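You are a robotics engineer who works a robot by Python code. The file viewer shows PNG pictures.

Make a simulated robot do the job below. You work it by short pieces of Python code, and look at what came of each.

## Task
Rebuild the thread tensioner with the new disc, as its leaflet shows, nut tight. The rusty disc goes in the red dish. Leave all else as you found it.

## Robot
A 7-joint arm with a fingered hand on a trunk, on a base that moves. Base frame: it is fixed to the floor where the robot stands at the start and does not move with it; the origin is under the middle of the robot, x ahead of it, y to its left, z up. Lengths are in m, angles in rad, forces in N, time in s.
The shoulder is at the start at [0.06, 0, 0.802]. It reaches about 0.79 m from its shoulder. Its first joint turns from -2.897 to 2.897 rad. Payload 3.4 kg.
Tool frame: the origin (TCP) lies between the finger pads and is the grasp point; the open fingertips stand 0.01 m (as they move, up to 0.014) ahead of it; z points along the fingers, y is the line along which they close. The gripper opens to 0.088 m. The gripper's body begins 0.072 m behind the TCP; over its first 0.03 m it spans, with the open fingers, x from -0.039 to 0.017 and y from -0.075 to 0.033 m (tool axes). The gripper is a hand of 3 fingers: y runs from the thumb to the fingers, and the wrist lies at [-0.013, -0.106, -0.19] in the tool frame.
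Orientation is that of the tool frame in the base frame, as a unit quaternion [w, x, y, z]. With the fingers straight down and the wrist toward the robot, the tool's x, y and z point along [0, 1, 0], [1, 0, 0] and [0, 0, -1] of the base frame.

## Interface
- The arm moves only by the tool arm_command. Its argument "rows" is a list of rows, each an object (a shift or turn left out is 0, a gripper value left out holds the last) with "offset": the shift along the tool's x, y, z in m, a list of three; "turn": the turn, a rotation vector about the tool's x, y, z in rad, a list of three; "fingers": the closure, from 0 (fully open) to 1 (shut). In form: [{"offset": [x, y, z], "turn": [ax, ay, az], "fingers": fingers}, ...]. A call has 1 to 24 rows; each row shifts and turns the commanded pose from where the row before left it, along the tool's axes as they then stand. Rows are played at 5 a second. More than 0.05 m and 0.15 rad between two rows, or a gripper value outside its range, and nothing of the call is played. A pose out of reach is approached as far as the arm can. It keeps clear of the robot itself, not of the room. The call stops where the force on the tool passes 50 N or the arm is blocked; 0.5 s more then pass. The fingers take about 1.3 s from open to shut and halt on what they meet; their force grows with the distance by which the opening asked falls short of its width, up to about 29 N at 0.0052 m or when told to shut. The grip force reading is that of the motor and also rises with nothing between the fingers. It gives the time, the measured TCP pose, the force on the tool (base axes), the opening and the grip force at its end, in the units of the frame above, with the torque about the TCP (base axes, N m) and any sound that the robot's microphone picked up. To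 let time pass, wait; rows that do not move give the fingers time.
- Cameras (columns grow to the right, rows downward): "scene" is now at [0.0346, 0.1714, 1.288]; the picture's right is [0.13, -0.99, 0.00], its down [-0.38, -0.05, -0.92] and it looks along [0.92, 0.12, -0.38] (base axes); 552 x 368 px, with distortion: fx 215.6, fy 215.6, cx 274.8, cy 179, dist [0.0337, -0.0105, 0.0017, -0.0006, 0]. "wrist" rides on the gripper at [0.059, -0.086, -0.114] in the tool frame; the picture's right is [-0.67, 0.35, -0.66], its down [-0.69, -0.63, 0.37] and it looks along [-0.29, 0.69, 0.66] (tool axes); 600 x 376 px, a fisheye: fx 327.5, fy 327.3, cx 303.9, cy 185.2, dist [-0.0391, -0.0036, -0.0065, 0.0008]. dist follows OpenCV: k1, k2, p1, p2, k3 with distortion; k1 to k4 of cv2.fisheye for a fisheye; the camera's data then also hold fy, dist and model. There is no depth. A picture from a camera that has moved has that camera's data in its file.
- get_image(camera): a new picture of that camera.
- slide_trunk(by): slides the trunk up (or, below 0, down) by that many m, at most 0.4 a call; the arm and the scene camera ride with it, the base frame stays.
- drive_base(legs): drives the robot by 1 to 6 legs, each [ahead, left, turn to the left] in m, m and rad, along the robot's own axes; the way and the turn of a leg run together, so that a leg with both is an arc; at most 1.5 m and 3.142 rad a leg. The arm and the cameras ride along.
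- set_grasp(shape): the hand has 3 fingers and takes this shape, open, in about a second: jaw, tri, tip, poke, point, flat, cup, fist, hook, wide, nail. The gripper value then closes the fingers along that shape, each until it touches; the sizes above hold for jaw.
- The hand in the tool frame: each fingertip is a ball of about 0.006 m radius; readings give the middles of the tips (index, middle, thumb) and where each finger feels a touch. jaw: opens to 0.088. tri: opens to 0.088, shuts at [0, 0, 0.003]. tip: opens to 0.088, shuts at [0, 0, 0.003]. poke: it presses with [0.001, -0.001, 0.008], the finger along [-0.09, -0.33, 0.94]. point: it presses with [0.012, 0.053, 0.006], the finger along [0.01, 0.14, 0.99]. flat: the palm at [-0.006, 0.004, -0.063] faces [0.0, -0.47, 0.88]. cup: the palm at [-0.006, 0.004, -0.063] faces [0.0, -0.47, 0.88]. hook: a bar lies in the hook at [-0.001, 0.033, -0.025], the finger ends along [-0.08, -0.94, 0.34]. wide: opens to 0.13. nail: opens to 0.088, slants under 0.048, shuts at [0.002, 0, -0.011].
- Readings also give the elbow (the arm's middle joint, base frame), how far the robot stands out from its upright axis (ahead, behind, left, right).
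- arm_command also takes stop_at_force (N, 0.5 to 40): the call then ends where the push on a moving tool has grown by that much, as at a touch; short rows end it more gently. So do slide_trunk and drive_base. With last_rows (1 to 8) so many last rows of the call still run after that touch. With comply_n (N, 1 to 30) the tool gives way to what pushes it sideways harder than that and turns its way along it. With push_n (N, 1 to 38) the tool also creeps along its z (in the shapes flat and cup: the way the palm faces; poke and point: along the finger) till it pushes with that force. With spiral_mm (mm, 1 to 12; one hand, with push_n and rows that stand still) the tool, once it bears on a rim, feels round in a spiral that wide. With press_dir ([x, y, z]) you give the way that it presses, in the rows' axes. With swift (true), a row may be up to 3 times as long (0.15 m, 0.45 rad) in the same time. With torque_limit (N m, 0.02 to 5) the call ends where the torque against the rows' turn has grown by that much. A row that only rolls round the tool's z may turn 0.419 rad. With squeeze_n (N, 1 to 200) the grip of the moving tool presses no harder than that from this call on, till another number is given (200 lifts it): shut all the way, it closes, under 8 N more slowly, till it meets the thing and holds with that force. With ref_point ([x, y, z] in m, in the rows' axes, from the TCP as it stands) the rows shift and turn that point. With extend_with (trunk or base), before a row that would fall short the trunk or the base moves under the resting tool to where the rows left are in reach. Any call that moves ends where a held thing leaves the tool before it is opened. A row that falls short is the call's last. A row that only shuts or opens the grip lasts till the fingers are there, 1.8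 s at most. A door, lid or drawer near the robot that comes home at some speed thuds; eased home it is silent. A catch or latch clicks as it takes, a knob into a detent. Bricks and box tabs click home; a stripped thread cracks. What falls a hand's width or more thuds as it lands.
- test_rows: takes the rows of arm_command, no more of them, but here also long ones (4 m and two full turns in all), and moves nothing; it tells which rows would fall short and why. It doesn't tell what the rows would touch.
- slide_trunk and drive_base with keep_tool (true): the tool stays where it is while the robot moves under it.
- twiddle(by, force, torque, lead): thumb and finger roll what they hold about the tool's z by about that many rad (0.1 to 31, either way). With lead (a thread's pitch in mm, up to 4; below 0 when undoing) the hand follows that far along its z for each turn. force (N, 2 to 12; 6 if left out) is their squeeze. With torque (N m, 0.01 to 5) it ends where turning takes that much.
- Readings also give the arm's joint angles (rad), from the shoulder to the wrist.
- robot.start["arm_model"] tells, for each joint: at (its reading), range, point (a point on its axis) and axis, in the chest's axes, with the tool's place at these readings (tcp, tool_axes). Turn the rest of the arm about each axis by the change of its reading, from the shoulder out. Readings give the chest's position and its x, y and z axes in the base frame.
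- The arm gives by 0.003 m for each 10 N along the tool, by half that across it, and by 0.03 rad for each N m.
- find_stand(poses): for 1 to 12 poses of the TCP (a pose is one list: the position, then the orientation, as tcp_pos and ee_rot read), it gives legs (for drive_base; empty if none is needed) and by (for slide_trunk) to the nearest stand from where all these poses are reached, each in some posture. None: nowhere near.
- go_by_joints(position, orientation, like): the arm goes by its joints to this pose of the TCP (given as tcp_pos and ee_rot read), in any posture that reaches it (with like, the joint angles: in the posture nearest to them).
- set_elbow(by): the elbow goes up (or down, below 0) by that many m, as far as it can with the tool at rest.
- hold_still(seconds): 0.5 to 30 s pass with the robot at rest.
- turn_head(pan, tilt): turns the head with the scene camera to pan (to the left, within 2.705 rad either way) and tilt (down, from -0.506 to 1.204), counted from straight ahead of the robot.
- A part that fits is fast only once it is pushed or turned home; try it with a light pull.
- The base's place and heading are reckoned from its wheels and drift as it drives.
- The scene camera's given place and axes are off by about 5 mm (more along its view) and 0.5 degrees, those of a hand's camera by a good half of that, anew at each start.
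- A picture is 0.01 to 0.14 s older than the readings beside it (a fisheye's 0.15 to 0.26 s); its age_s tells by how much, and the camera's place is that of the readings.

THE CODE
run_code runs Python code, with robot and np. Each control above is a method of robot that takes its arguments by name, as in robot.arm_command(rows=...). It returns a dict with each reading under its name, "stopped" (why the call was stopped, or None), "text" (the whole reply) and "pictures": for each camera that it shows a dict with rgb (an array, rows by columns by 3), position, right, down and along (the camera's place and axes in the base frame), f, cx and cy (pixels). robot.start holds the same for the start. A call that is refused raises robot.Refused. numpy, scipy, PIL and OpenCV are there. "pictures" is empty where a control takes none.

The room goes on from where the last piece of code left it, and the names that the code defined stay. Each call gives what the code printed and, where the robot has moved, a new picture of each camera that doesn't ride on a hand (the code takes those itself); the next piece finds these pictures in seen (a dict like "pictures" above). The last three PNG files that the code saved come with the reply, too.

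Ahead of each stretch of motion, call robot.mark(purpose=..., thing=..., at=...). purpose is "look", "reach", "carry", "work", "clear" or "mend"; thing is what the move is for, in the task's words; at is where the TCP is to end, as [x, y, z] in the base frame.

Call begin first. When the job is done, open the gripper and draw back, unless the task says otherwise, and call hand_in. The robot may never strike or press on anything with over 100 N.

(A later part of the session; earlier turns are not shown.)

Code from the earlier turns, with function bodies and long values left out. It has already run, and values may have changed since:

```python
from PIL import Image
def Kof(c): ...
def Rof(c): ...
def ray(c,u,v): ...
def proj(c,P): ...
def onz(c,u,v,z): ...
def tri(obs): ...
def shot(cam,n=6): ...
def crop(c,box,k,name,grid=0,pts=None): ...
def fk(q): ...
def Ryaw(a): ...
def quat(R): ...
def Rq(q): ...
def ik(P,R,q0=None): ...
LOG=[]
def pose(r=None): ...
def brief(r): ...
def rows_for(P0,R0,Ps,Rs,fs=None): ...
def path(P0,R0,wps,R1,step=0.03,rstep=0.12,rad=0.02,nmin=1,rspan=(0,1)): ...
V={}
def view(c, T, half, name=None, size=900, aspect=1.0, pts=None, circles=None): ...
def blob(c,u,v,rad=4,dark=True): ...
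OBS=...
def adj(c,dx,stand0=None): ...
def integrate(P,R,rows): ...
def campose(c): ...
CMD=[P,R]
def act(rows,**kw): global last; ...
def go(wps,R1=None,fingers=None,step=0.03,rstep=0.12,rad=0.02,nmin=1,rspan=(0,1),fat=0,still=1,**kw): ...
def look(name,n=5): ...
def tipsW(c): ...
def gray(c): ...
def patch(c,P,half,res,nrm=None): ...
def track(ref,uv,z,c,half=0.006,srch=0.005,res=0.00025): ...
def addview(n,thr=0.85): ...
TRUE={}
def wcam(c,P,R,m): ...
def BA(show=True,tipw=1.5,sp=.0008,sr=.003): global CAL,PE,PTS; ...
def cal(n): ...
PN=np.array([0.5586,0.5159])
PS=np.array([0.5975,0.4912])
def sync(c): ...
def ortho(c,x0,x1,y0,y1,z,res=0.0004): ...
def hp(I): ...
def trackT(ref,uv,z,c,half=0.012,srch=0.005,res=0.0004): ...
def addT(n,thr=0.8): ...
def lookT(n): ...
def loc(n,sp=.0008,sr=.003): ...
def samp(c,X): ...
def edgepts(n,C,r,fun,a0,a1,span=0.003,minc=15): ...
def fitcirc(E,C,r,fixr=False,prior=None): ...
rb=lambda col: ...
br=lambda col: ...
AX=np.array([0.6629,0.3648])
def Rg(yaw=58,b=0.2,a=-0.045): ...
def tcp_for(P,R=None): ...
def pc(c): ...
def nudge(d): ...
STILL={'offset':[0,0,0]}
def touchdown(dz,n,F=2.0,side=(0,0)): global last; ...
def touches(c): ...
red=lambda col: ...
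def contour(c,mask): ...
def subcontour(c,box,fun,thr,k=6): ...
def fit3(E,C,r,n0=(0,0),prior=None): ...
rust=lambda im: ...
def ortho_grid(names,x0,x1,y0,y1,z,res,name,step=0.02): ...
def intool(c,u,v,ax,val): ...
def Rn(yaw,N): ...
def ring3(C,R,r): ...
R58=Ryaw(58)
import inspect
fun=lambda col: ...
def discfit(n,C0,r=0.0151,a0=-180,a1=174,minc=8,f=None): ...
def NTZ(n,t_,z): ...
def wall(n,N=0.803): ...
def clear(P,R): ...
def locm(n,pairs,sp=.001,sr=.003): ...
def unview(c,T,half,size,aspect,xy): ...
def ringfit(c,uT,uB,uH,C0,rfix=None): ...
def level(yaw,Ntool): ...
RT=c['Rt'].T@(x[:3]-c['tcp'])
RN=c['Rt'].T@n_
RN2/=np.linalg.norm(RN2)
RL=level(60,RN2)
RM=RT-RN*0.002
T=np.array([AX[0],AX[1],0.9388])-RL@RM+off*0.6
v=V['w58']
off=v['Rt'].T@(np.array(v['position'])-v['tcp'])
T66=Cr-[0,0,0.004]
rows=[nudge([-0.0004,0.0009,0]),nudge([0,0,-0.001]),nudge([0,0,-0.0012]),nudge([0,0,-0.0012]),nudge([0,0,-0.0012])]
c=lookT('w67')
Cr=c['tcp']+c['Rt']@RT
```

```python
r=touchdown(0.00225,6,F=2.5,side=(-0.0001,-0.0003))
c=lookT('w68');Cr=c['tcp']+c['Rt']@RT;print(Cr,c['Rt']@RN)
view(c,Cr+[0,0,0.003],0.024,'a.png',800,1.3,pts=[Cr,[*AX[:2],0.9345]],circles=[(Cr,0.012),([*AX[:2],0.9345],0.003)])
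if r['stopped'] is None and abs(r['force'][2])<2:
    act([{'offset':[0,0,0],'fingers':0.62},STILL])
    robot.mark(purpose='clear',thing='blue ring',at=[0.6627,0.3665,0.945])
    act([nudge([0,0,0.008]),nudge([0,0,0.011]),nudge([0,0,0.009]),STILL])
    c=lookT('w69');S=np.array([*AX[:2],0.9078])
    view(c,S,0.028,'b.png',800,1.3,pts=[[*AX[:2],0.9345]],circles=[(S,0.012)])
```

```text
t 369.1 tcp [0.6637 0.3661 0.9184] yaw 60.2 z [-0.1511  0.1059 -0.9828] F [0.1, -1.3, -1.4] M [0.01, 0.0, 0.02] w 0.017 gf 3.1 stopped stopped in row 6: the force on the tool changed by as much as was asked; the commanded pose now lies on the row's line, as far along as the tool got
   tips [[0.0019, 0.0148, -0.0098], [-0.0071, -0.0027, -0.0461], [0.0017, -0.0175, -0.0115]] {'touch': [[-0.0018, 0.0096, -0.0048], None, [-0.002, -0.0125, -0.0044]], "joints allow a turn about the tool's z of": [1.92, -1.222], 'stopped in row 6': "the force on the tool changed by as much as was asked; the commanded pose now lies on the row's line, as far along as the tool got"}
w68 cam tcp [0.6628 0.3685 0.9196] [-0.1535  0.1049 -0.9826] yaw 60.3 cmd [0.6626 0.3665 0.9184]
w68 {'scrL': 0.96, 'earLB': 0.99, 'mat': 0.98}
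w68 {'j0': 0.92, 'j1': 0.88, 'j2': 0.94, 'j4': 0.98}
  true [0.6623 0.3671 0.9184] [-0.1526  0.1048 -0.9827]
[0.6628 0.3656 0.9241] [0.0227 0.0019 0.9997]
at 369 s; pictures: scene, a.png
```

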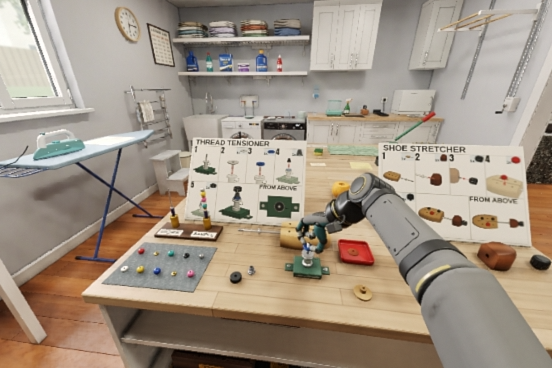

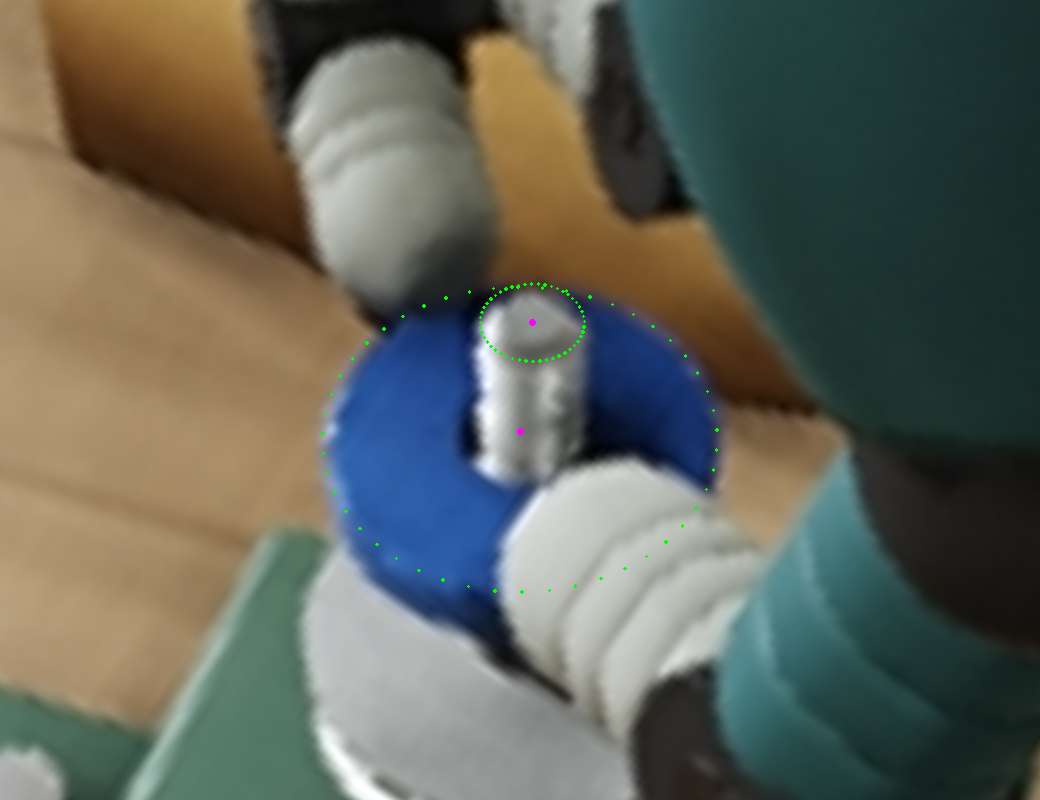

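```python
act([{**nudge([0.0003,-0.0006,0]),'fingers':0.62},STILL])
robot.mark(purpose='clear',thing='blue ring',at=[0.6629,0.3660,0.946])
act([nudge([0,0,0.008]),nudge([0,0,0.011]),nudge([0,0,0.009]),STILL])
c=lookT('w69');S=np.array([*AX[:2],0.9078])
view(c,S,0.028,'b.png',800,1.3,pts=[[*AX[:2],0.9345]],circles=[(S,0.012)])
Image.fromarray(c['rgb']).resize((1200,752),Image.BICUBIC).save('a.png')
```

```text
t 370.5 tcp [0.6634 0.3658 0.9187] yaw 60.2 z [-0.1511  0.1059 -0.9828] F [0.1, -0.1, -0.2] M [-0.03, -0.01, 0.01] w 0.0333 gf 0.0 stopped None
   tips [[0.0014, 0.0224, -0.0097], [-0.0065, -0.0029, -0.0403], [0.0011, -0.0241, -0.0109]] {"joints allow a turn about the tool's z of": [2.094, -1.222]}
t 371.7 tcp [0.6626 0.3655 0.946 ] yaw 60.2 z [-0.1511  0.1059 -0.9828] F [-0.1, -0.2, -0.5] M [0.0, -0.02, -0.02] w 0.0333 gf 0.0 stopped None
   tips [[0.0014, 0.0224, -0.0097], [-0.0065, -0.0029, -0.0403], [0.0011, -0.0241, -0.0109]] {"joints allow a turn about the tool's z of": [1.92, -1.047]}
w69 cam tcp [0.664  0.3654 0.9458] [-0.1522  0.1036 -0.9829] yaw 60.3 cmd [0.6629 0.3659 0.9464]
w69 {'scrL': 0.96, 'earRB': 0.98, 'earLB': 0.98, 'mat': 0.98}
w69 {'j0': 0.93, 'j1': 0.93, 'j2': 0.94, 'j4': 0.98}
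  true [0.6632 0.3657 0.9456] [-0.1514  0.1036 -0.983 ]
at 372 s; pictures: scene, b.png, a.png
```

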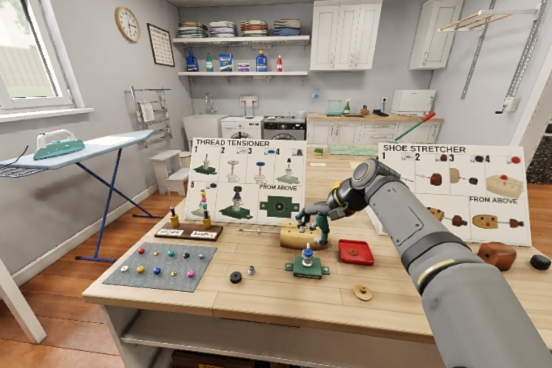

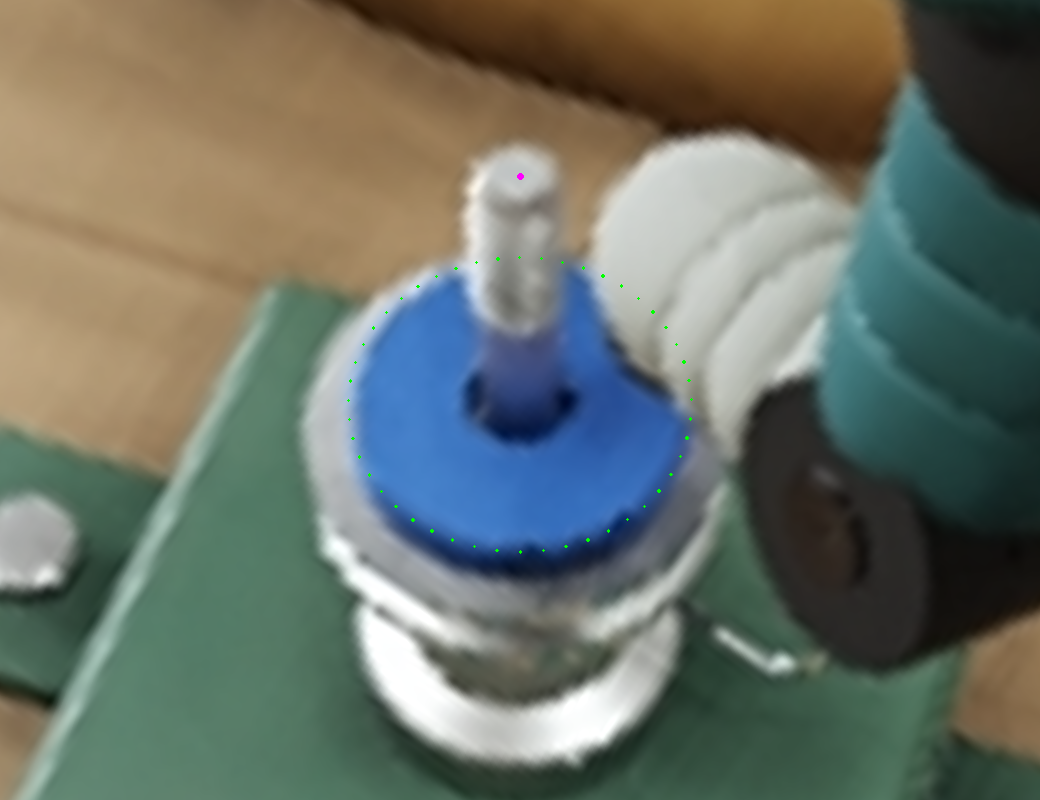

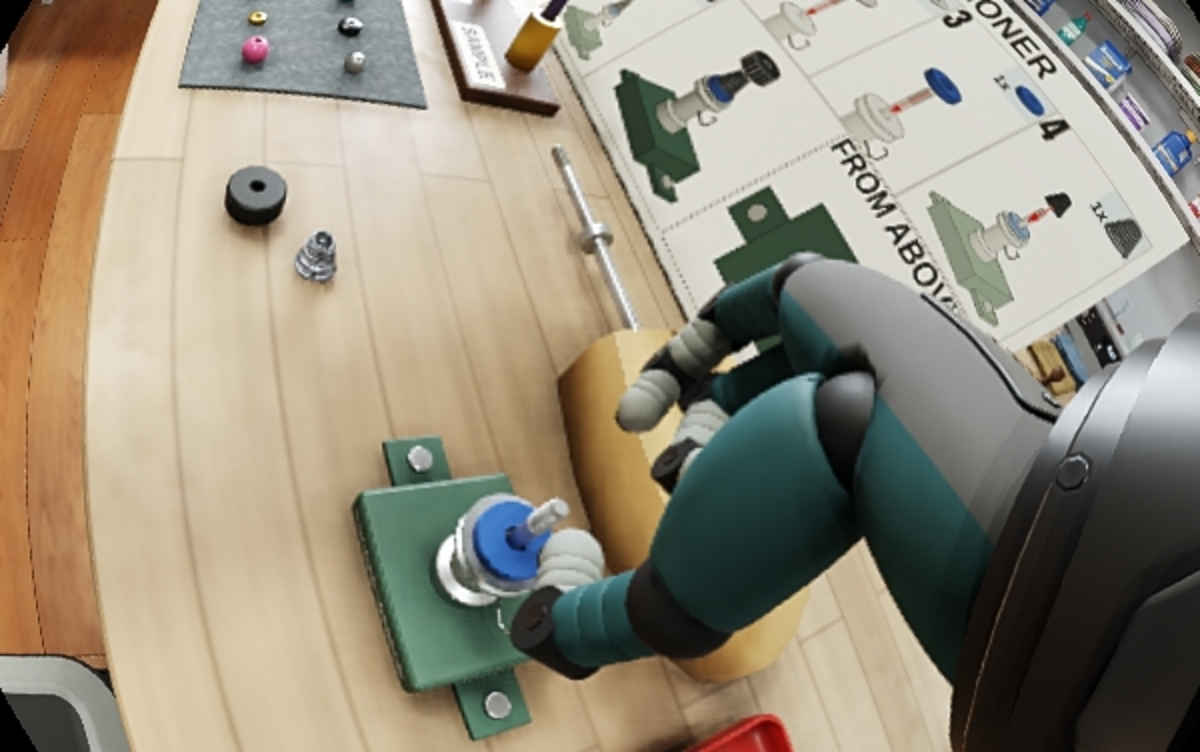

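```python
print(PS,PN)
def sprc(P,z0=0.85): return [([P[0],P[1],z0],0.0095),([P[0],P[1],z0+0.017],0.0055)]
def nutc(P,zt=0.863): return [([P[0],P[1],zt],0.01375),([P[0],P[1],zt],0.0035),([P[0],P[1],zt-0.011],0.01375)]
mid=np.array([(PS[0]+PN[0])/2,(PS[1]+PN[1])/2,0.858])
ims=[view(cal(n),mid,0.03,None,500,1.6,circles=sprc(PS)+nutc(PN)) for n in('w69','w59','w17','w58')]
Image.fromarray(np.vstack([np.hstack([np.array(i) for i in ims[:2]]),np.hstack([np.array(i) for i in ims[2:]])])).save('a.png');cc=shot('wrist',1)
for rows,kw,r in LOG[-200:]:
    if r.get('shape')=='tip' and r['grip_force']>2 and 0.012>r['gripper_width']: print(r['clock'],r['tcp_pos'],r['gripper_width'],r['grip_force'],r['fingertips'],r.get('touch'))
```

```text
[0.5975 0.4912] [0.5586 0.5159]
242.8 [0.663, 0.366, 0.9161] 0.011 5.1 [[0.0012, 0.0113, 0.0042], [-0.0065, -0.0027, -0.0451], [0.0002, -0.0138, 0.0027]] [[0.0016, 0.0085, 0.0056], None, [-0.0007, -0.0103, 0.0037]]
244.8 [0.664, 0.3632, 0.955] 0.011 4.7 [[0.0012, 0.0113, 0.0042], [-0.0065, -0.0017, -0.0471], [0.0, -0.014, 0.002]] [[0.0005, 0.0072, 0.0042], None, [-0.0003, -0.01, 0.0038]]
247.3 [0.5944, 0.4915, 0.8631] 0.0109 5.1 [[0.0012, 0.0113, 0.0042], [-0.0065, -0.0017, -0.0471], [0.0012, -0.0138, 0.002]] [[0.0013, 0.0068, 0.0043], None, [-0.0003, -0.0089, 0.0034]]
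249.0 [0.5966, 0.4922, 0.8616] 0.0109 4.9 [[0.0012, 0.0113, 0.0042], [-0.0065, -0.0017, -0.0471], [0.0012, -0.0138, 0.002]] [[0.0017, 0.0091, 0.0059], None, [-0.0003, -0.0089, 0.0039]]
259.7 [0.6606, 0.3628, 0.9218] 0.0106 4.2 [[0.0013, 0.0083, 0.0034], [-0.0074, -0.0031, -0.045], [0.0005, -0.0092, 0.0016]] [[-0.0006, 0.0042, 0.0034], None, None]
at 372 s; pictures: a.png
```

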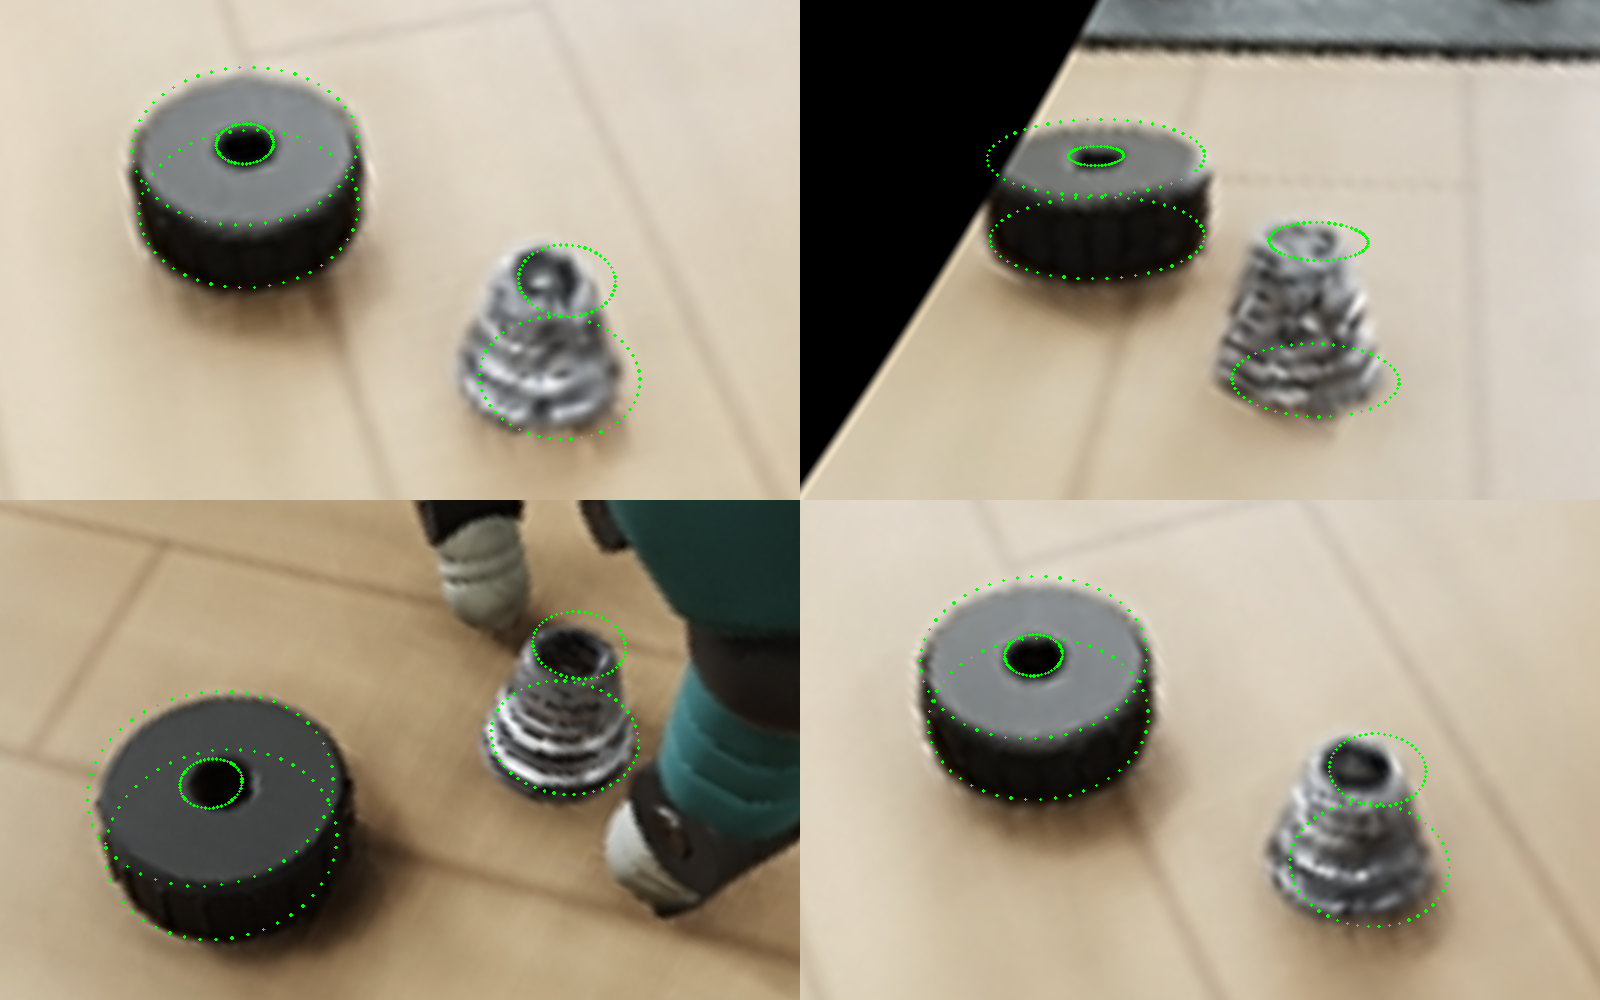

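```python
PS=np.array([0.5955,0.4913]);PN=np.array([0.5590,0.5153])
TS=tcp_for([PS[0],PS[1],0.8595],R58);print(TS)
robot.mark(purpose='reach',thing='spring',at=[float(x) for x in TS])
last=robot.set_grasp(shape='tip');brief(last)
H=TS+[0,0,0.011]
go([[0.660,0.372,0.960],[0.635,0.42,0.955],[H[0]+0.002,H[1]-0.005,0.91],H],R58,fingers=0.64,step=0.016,rad=0.025,fat=0.4,rspan=(0.1,0.7),still=2)
c=look('w70');c=cal('w70')
view(c,[PS[0],PS[1],0.862],0.025,'a.png',800,1.3,pts=tipsW(c),circles=sprc(PS))
```

```text
[0.5962 0.492  0.8625]
t 372.6 tcp [0.6626 0.3657 0.9462] yaw 60.2 z [-0.1511  0.1059 -0.9828] F [-0.1, -0.3, -0.4] M [0.02, 0.02, 0.01] w 0.0833 gf 0.0 stopped None
   tips [[0.0, 0.0495, 0.0014], [-0.0065, -0.0029, -0.0403], [0.0003, -0.0503, 0.0015]] {}
t 376.3 tcp [0.5953 0.4922 0.8739] yaw 58.1 z [ 0.0038 -0.0011 -1.    ] F [-0.1, -0.1, 0.4] M [0.0, -0.01, 0.03] w 0.0334 gf 0.1 stopped None
   tips [[0.0002, 0.0217, 0.004], [-0.007, -0.0035, -0.0387], [0.0003, -0.0223, 0.0019]] {'mean force': [0.3, 0.0, -0.03], "joints allow a turn about the tool's z of": [1.745, -1.396]}
w70 cam tcp [0.596  0.4926 0.876 ] [ 0.0046 -0.0003 -1.    ] yaw 58.2 cmd [0.5962 0.492  0.8735]
at 376 s; pictures: scene, a.png
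```

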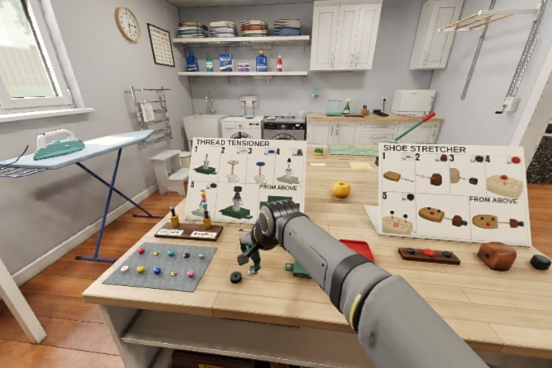

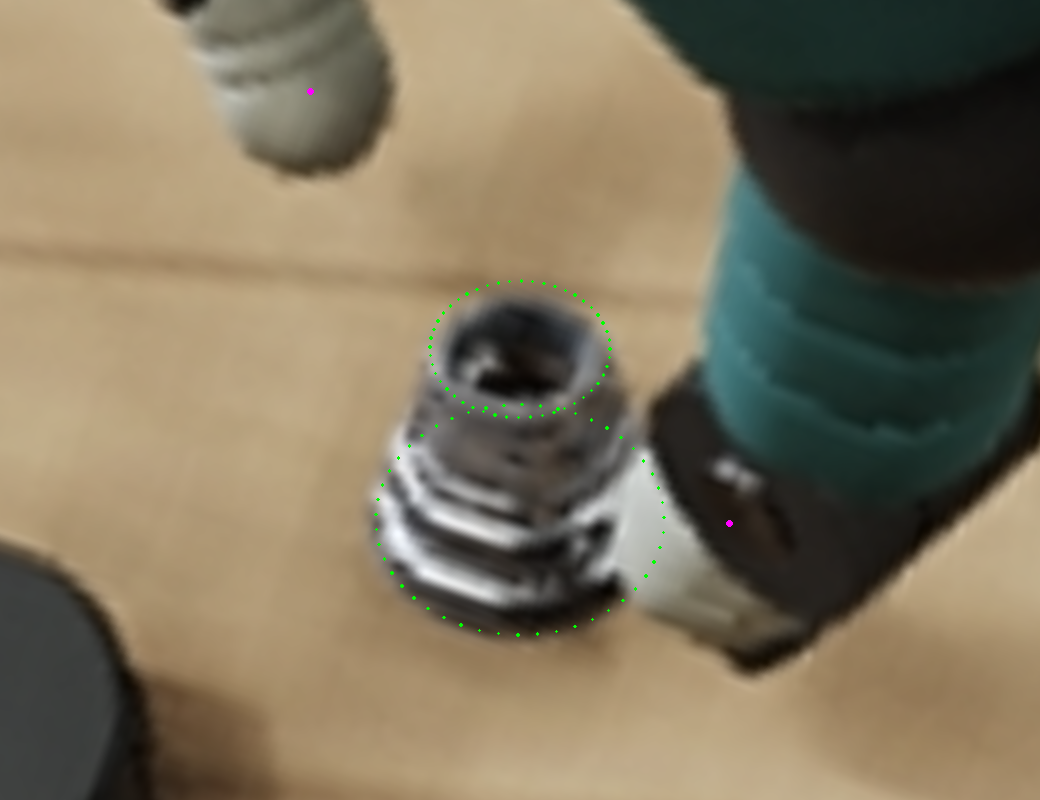

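```python
act([nudge([0.0002,-0.0002,-0.005]),nudge([0.0002,-0.0001,-0.004]),nudge([0,0,-0.0028]),STILL,STILL])
c=look('w71');c=cal('w71')
view(c,[PS[0],PS[1],0.860],0.022,'a.png',800,1.3,pts=tipsW(c),circles=sprc(PS))
dt=c['Rt'].T@(np.array([PS[0],PS[1],0.85])-c['tcp']);print('base in tool',dt)
if abs(dt[0]-0.0002)<0.0012 and abs(dt[1]+0.001)<0.002 and dt[2]<0.0138 and abs(last['mean force'][2])<2:
    act([{'offset':[0,0,0],'fingers':1.0},STILL,STILL],squeeze_n=5)
    c=look('w72');c=cal('w72')
    view(c,[PS[0],PS[1],0.860],0.022,'b.png',800,1.3,pts=tipsW(c),circles=sprc(PS))
```

```text
t 377.3 tcp [0.5932 0.4921 0.8623] yaw 58.1 z [ 0.0038 -0.0011 -1.    ] F [0.6, -0.2, -0.3] M [-0.01, 0.03, 0.01] w 0.0334 gf 0.0 stopped None
   tips [[0.0002, 0.0217, 0.004], [-0.007, -0.0035, -0.0387], [0.0003, -0.0223, 0.0019]] {'mean force': [0.48, -0.08, -0.13], "joints allow a turn about the tool's z of": [1.92, -1.396]}
w71 cam tcp [0.5921 0.4933 0.8627] [ 0.0027 -0.0005 -1.    ] yaw 58.2 cmd [0.5966 0.4917 0.8617]
base in tool [-0.0031  0.0003  0.0125]
at 377 s; pictures: scene, a.png
```

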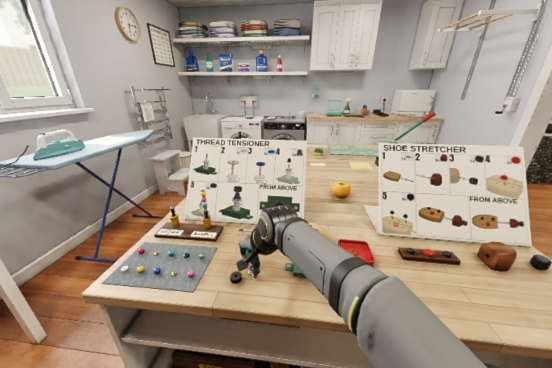

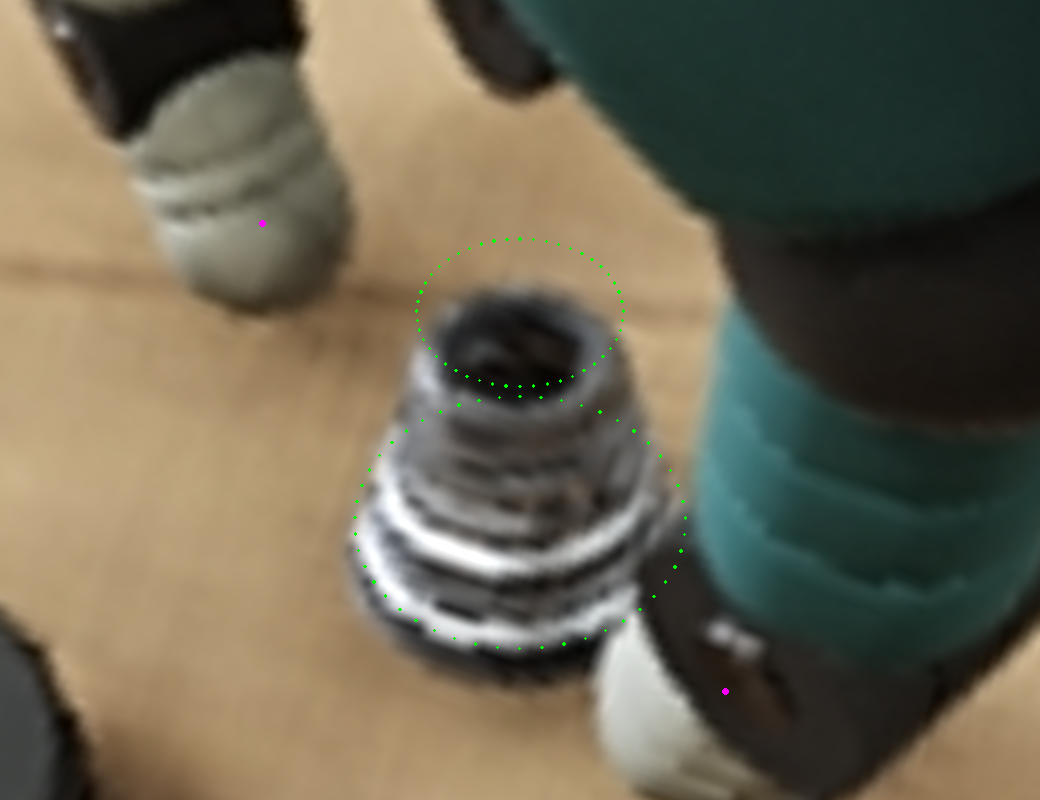

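```python
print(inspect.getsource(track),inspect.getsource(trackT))
for n in('w70','w71'): addview(n,0.75);addT(n,0.75)
Image.fromarray(np.vstack([V['w70']['rgb'],V['w71']['rgb']])).resize((1200,1504),Image.BICUBIC).save('a.png');cc=shot('wrist',1)
for k in PTS: print(k,PTS[k],proj(cal('w71'),[PTS[k]]))
```

```text
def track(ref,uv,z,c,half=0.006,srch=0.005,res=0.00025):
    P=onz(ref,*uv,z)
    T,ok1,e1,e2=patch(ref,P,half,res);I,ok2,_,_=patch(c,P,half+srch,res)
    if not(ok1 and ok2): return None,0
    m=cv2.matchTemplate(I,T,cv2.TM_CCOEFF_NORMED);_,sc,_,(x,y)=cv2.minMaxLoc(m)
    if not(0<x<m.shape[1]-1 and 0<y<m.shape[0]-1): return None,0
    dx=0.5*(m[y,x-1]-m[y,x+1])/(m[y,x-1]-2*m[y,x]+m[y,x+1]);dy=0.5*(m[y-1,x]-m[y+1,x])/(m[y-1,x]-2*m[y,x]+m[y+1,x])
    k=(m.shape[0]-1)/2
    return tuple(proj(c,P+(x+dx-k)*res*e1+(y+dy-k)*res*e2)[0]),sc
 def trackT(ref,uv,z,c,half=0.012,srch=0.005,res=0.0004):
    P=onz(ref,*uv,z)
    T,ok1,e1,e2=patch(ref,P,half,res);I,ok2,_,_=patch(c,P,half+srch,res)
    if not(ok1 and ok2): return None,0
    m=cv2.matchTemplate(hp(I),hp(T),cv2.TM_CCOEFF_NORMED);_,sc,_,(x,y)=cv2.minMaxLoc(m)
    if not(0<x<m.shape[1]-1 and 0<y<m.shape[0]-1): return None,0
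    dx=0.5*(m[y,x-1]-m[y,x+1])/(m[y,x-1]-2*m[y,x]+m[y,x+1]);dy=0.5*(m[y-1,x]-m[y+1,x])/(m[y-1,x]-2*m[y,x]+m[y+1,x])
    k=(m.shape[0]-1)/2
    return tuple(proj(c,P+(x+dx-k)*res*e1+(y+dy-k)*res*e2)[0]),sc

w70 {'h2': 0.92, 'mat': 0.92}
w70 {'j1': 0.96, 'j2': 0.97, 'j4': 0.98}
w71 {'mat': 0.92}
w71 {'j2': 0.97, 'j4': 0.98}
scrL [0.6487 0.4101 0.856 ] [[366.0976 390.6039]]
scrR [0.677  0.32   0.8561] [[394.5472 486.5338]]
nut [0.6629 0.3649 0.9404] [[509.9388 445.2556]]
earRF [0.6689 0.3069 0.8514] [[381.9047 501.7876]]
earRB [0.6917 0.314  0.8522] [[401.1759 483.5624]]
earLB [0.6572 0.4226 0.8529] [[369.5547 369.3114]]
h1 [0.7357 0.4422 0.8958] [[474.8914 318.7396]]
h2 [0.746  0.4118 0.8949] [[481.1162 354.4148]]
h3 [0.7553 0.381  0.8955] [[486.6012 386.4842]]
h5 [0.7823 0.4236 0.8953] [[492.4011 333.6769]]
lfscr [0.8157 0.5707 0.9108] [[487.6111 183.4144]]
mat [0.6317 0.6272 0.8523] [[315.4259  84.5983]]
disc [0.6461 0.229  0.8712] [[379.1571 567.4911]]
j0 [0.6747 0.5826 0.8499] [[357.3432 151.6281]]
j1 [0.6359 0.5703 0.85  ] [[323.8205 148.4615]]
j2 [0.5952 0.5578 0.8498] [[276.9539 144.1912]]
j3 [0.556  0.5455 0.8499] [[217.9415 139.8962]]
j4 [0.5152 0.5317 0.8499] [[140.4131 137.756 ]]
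at 377 s; pictures: a.png
```

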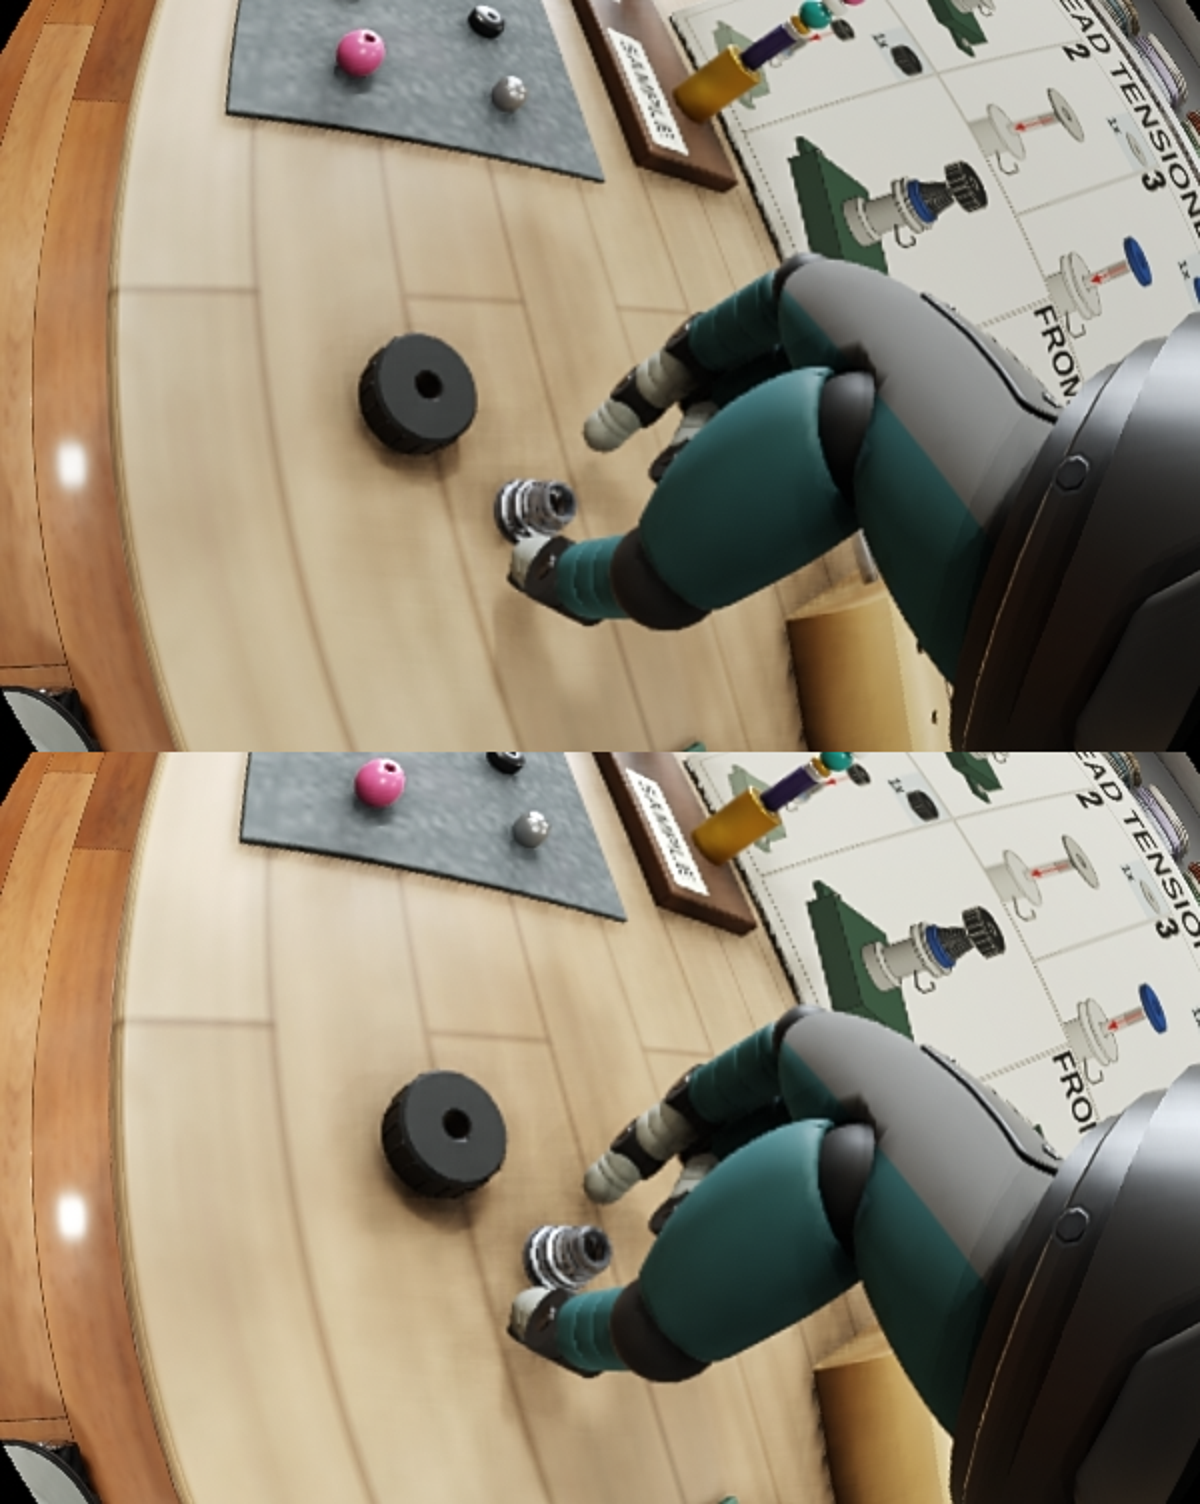

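```python
loc('w70');c0=cal('w70');print('w70',c0['tcp'],c0['Rt'][:,2])
NEW={'nutP':((213.5,191.5),0.863),'matF':((113.5,57),0.852),'pink':((180,26.5),0.858),'grey':((254,46.5),0.857),'edgeJ':((57,144.5),0.85),'jj':((129,145.5),0.85),'sprT':((281,250),0.867)}
for k,(uv,z) in NEW.items():
    PTS[k]=onz(c0,*uv,z);OBS[k]={'w70':uv}
def addN(n,keys,thr=0.8):
    out={}
    for k in keys:
        uv,sc=track(c0,OBS[k]['w70'],PTS[k][2],cal(n),half=0.010 if k!='sprT' else 0.005,srch=0.007)
        if uv is not None and sc>thr: OBS[k][n]=uv;out[k]=round(sc,2)
    print(n,out)
addN('w71',[k for k in NEW if k!='sprT']);loc('w71',sp=.002);c=cal('w71');print('w71',c['tcp'],c['Rt'][:,2],PTS['nutP'],PTS['sprT'])
print({k:(proj(c,[PTS[k]])[0]-OBS[k]['w71']).round(2) for k in OBS if 'w71' in OBS[k]})
ims=[view(cal(n),[PS[0],PS[1],0.860],0.02,None,700,1.1,pts=tipsW(cal(n)),circles=sprc(PS)) for n in('w70','w71')]
Image.fromarray(np.hstack([np.array(i) for i in ims])).save('a.png');cc=shot('wrist',1)
print('base in tool',c['Rt'].T@(np.array([PS[0],PS[1],0.85])-c['tcp']))
```

```text
w70 [0.5962 0.4927 0.8743] [ 0.0029  0.0014 -1.    ]
w71 {'nutP': 0.98, 'matF': 0.99, 'grey': 0.98, 'edgeJ': 0.99, 'jj': 1.0}
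w71 [0.5949 0.4937 0.8628] [ 0.0035 -0.0008 -1.    ] [0.5589 0.5152 0.863 ] [0.5955 0.4915 0.867 ]
{'mat': array([ 0.12, -0.26]), 'j2': array([ 0.12, -0.13]), 'j4': array([-0.14,  0.09]), 'nutP': array([-0.03,  0.12]), 'matF': array([ 0.05, -0.19]), 'grey': array([-0.33,  0.31]), 'edgeJ': array([ 0.16, -0.03]), 'jj': array([0.04, 0.05])}
base in tool [-0.0017 -0.0017  0.0128]
at 377 s; pictures: a.png
```

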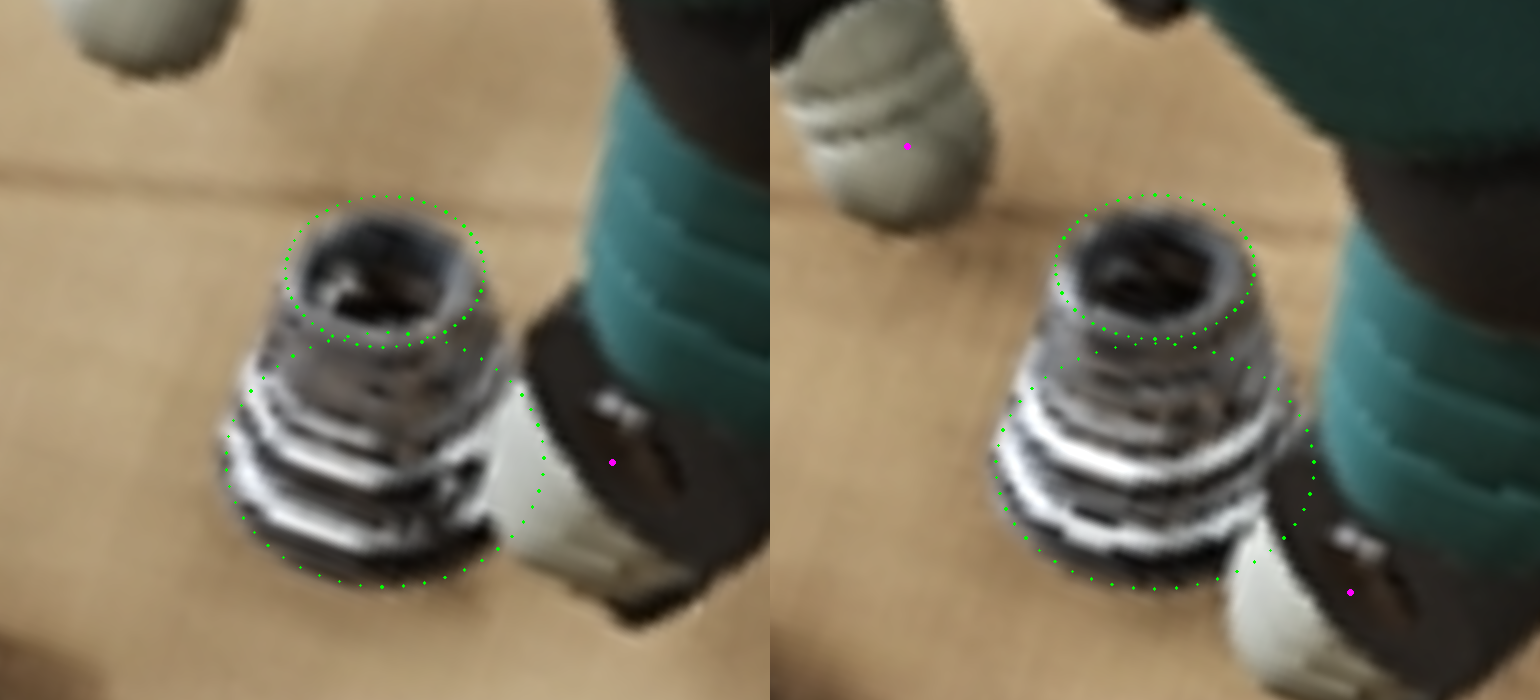

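```python
def lookN(n,keys=None):
    look(n);addview(n,0.8);addT(n,0.8);addN(n,keys or [k for k in NEW if k!='sprT']);loc(n,sp=.002);c=cal(n);print('  true',c['tcp'],c['Rt'][:,2]);return c
PS=np.array([0.5954,0.4915])
act([{'offset':[-0.0015,-0.0004,0.0006]},STILL,STILL])
c=lookN('w72')
dt=c['Rt'].T@(np.array([PS[0],PS[1],0.85])-c['tcp']);print('base in tool',dt)
view(c,[PS[0],PS[1],0.860],0.022,'a.png',800,1.3,pts=tipsW(c),circles=sprc(PS))
if abs(dt[0]-0.0003)<0.0011 and abs(dt[1]+0.001)<0.0017 and dt[2]<0.0135 and abs(last['mean force'][2])<2:
    act([{'offset':[0,0,0],'fingers':1.0},STILL,STILL],squeeze_n=5)
    c=lookN('w73')
    view(c,[PS[0],PS[1],0.860],0.022,'b.png',800,1.3,pts=tipsW(c),circles=sprc(PS))
```

```text
t 378.1 tcp [0.5961 0.4918 0.8614] yaw 58.1 z [ 0.0038 -0.0011 -1.    ] F [-0.6, -0.5, -0.2] M [-0.03, 0.06, -0.02] w 0.0334 gf 0.1 stopped None
   tips [[0.0002, 0.0217, 0.004], [-0.007, -0.0035, -0.0387], [0.0003, -0.0223, 0.0019]] {'mean force': [-0.63, -0.13, -0.4], "joints allow a turn about the tool's z of": [1.92, -1.571]}
w72 cam tcp [0.5956 0.4917 0.8631] [ 0.0025 -0.0009 -1.    ] yaw 58.2 cmd [0.5977 0.4906 0.8611]
w72 {'mat': 0.91}
w72 {'j2': 0.97, 'j4': 0.98}
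w72 {'nutP': 0.99, 'matF': 0.99, 'grey': 0.98, 'edgeJ': 0.99, 'jj': 1.0}
  true [0.5959 0.493  0.8616] [ 0.0038 -0.0006 -1.    ]
base in tool [-0.0003 -0.0016  0.0116]
t 380.1 tcp [0.5963 0.4917 0.8616] yaw 58.1 z [ 0.0038 -0.0011 -1.    ] F [0.4, 0.3, -0.3] M [0.01, 0.01, 0.01] w 0.013 gf 4.7 stopped None
   tips [[0.0012, 0.0101, 0.0031], [-0.0067, -0.0031, -0.0455], [0.0, -0.0126, 0.0013]] {'mean force': [0.09, 0.08, 0.3], 'touch': [[0.0011, 0.0069, 0.0043], None, [0.0, -0.0075, 0.0026]], "joints allow a turn about the tool's z of": [1.92, -1.571]}
w73 cam tcp [0.5956 0.4916 0.8632] [ 0.0027 -0.0008 -1.    ] yaw 58.2 cmd [0.5977 0.4906 0.8611]
w73 {'mat': 0.92}
w73 {'j1': 0.95, 'j2': 0.96, 'j4': 0.97}
w73 {'nutP': 0.99, 'matF': 0.99, 'grey': 0.97, 'edgeJ': 0.99, 'jj': 0.99}
  true [0.5966 0.4925 0.8616] [ 0.0041 -0.0009 -1.    ]
at 380 s; pictures: scene, a.png, b.png
```

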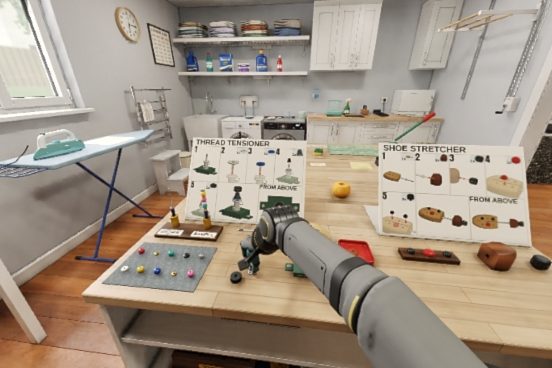

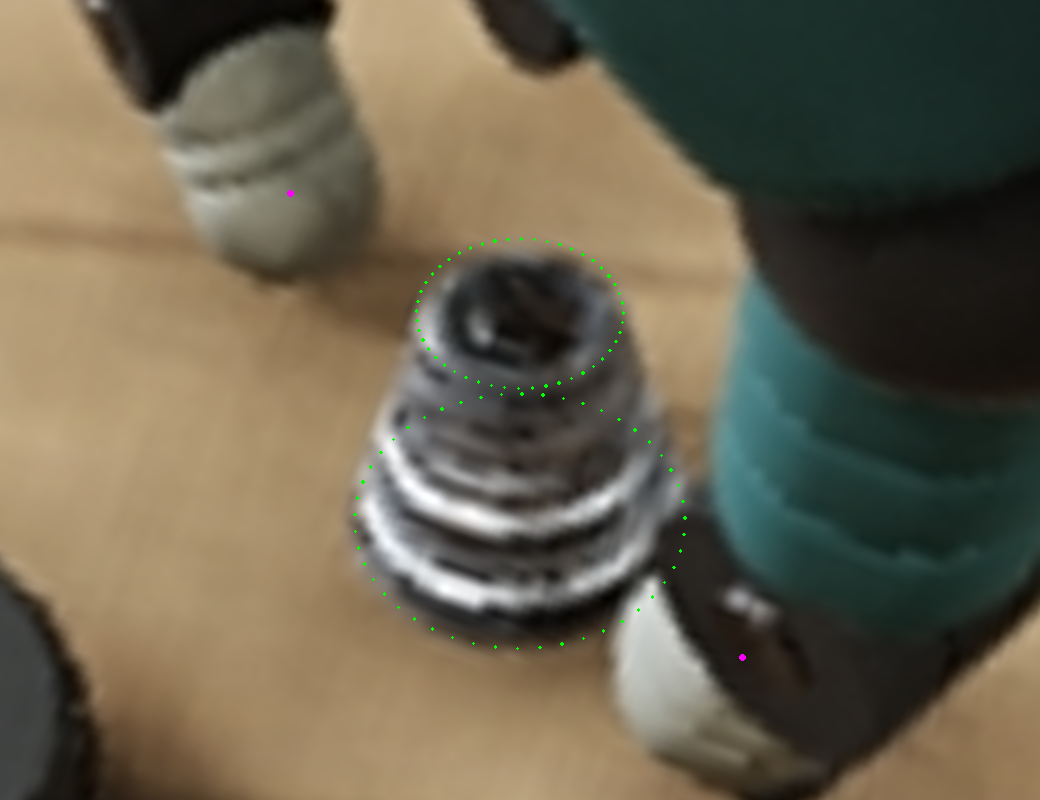

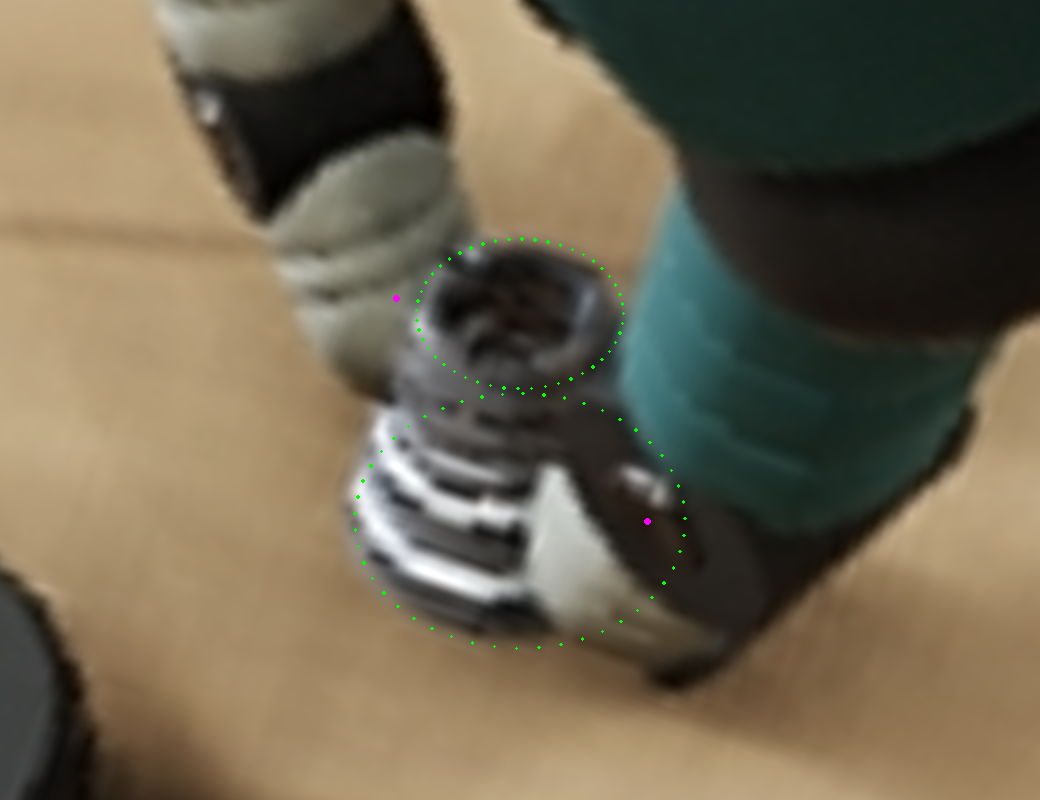

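```python
SB=c['Rt'].T@(np.array([0.5954,0.4918,0.85])-c['tcp']);print('SB',SB)
ref=V['w73']['rgb'].astype(float)
robot.mark(purpose='carry',thing='spring',at=[0.6637,0.3655,0.9200])
act([nudge([0,0,0.004]),nudge([0,0,0.008]),nudge([0.001,-0.002,0.012])])
tc=last.get('touch');print(tc)
if last['stopped'] is None and tc[0] is not None and tc[2] is not None and abs(last['gripper_width']-0.013)<0.0015:
    T=np.array([AX[0],AX[1],0.9395])-R58@SB;print(T)
    go([[0.612,0.465,0.935],[T[0]-0.012,T[1]+0.025,0.962],[T[0],T[1],0.959],T],R58,step=0.014,rad=0.025,still=2)
c=lookT('w74')
B0=c['tcp']+c['Rt']@SB;print('base',B0)
view(c,B0+[0,0,0.002],0.025,'a.png',800,1.3,pts=[[*AX[:2],0.9345]],circles=sprc(B0,B0[2])+[([*AX[:2],0.9345],0.003)])
```

```text
SB [ 0.0007 -0.0012  0.0116]
t 381.3 tcp [0.5982 0.4887 0.8862] yaw 58.1 z [ 0.0038 -0.0011 -1.    ] F [0.8, -0.8, -0.1] M [-0.02, -0.02, -0.04] w 0.0129 gf 4.8 stopped None
   tips [[0.0012, 0.0101, 0.0031], [-0.0073, -0.0022, -0.0486], [0.0, -0.0126, 0.0013]] {'touch': [[0.0009, 0.0076, 0.0039], None, [-0.0003, -0.0076, 0.0032]], "joints allow a turn about the tool's z of": [1.745, -1.396]}
[[0.0009, 0.0076, 0.0039], None, [-0.0003, -0.0076, 0.0032]]
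[0.6642 0.3655 0.9511]
t 385.0 tcp [0.6647 0.3653 0.9514] yaw 58.1 z [ 0.0038 -0.0011 -1.    ] F [0.4, -0.5, -0.4] M [-0.02, -0.03, 0.0] w 0.0111 gf 4.5 stopped None
   tips [[0.0012, 0.0101, 0.0031], [-0.0073, -0.0022, -0.0486], [0.0006, -0.0135, 0.0024]] {'mean force': [-0.05, -0.2, -0.15], 'touch': [[0.0005, 0.0071, 0.0035], None, [0.0, -0.0078, 0.0037]], "joints allow a turn about the tool's z of": [1.92, -1.047]}
w74 cam tcp [0.6633 0.3669 0.954 ] [ 0.0025 -0.0003 -1.    ] yaw 58.1 cmd [0.6642 0.3655 0.9511]
w74 {'scrL': 0.97, 'earRF': 0.99, 'earRB': 0.98, 'earLB': 0.99, 'mat': 0.99}
w74 {'j0': 0.97, 'j1': 0.96, 'j2': 0.95, 'j4': 0.98}
  true [0.6635 0.367  0.9533] [ 0.003   0.0006 -1.    ]
base [0.6622 0.3664 0.9417]
at 385 s; pictures: scene, a.png
```

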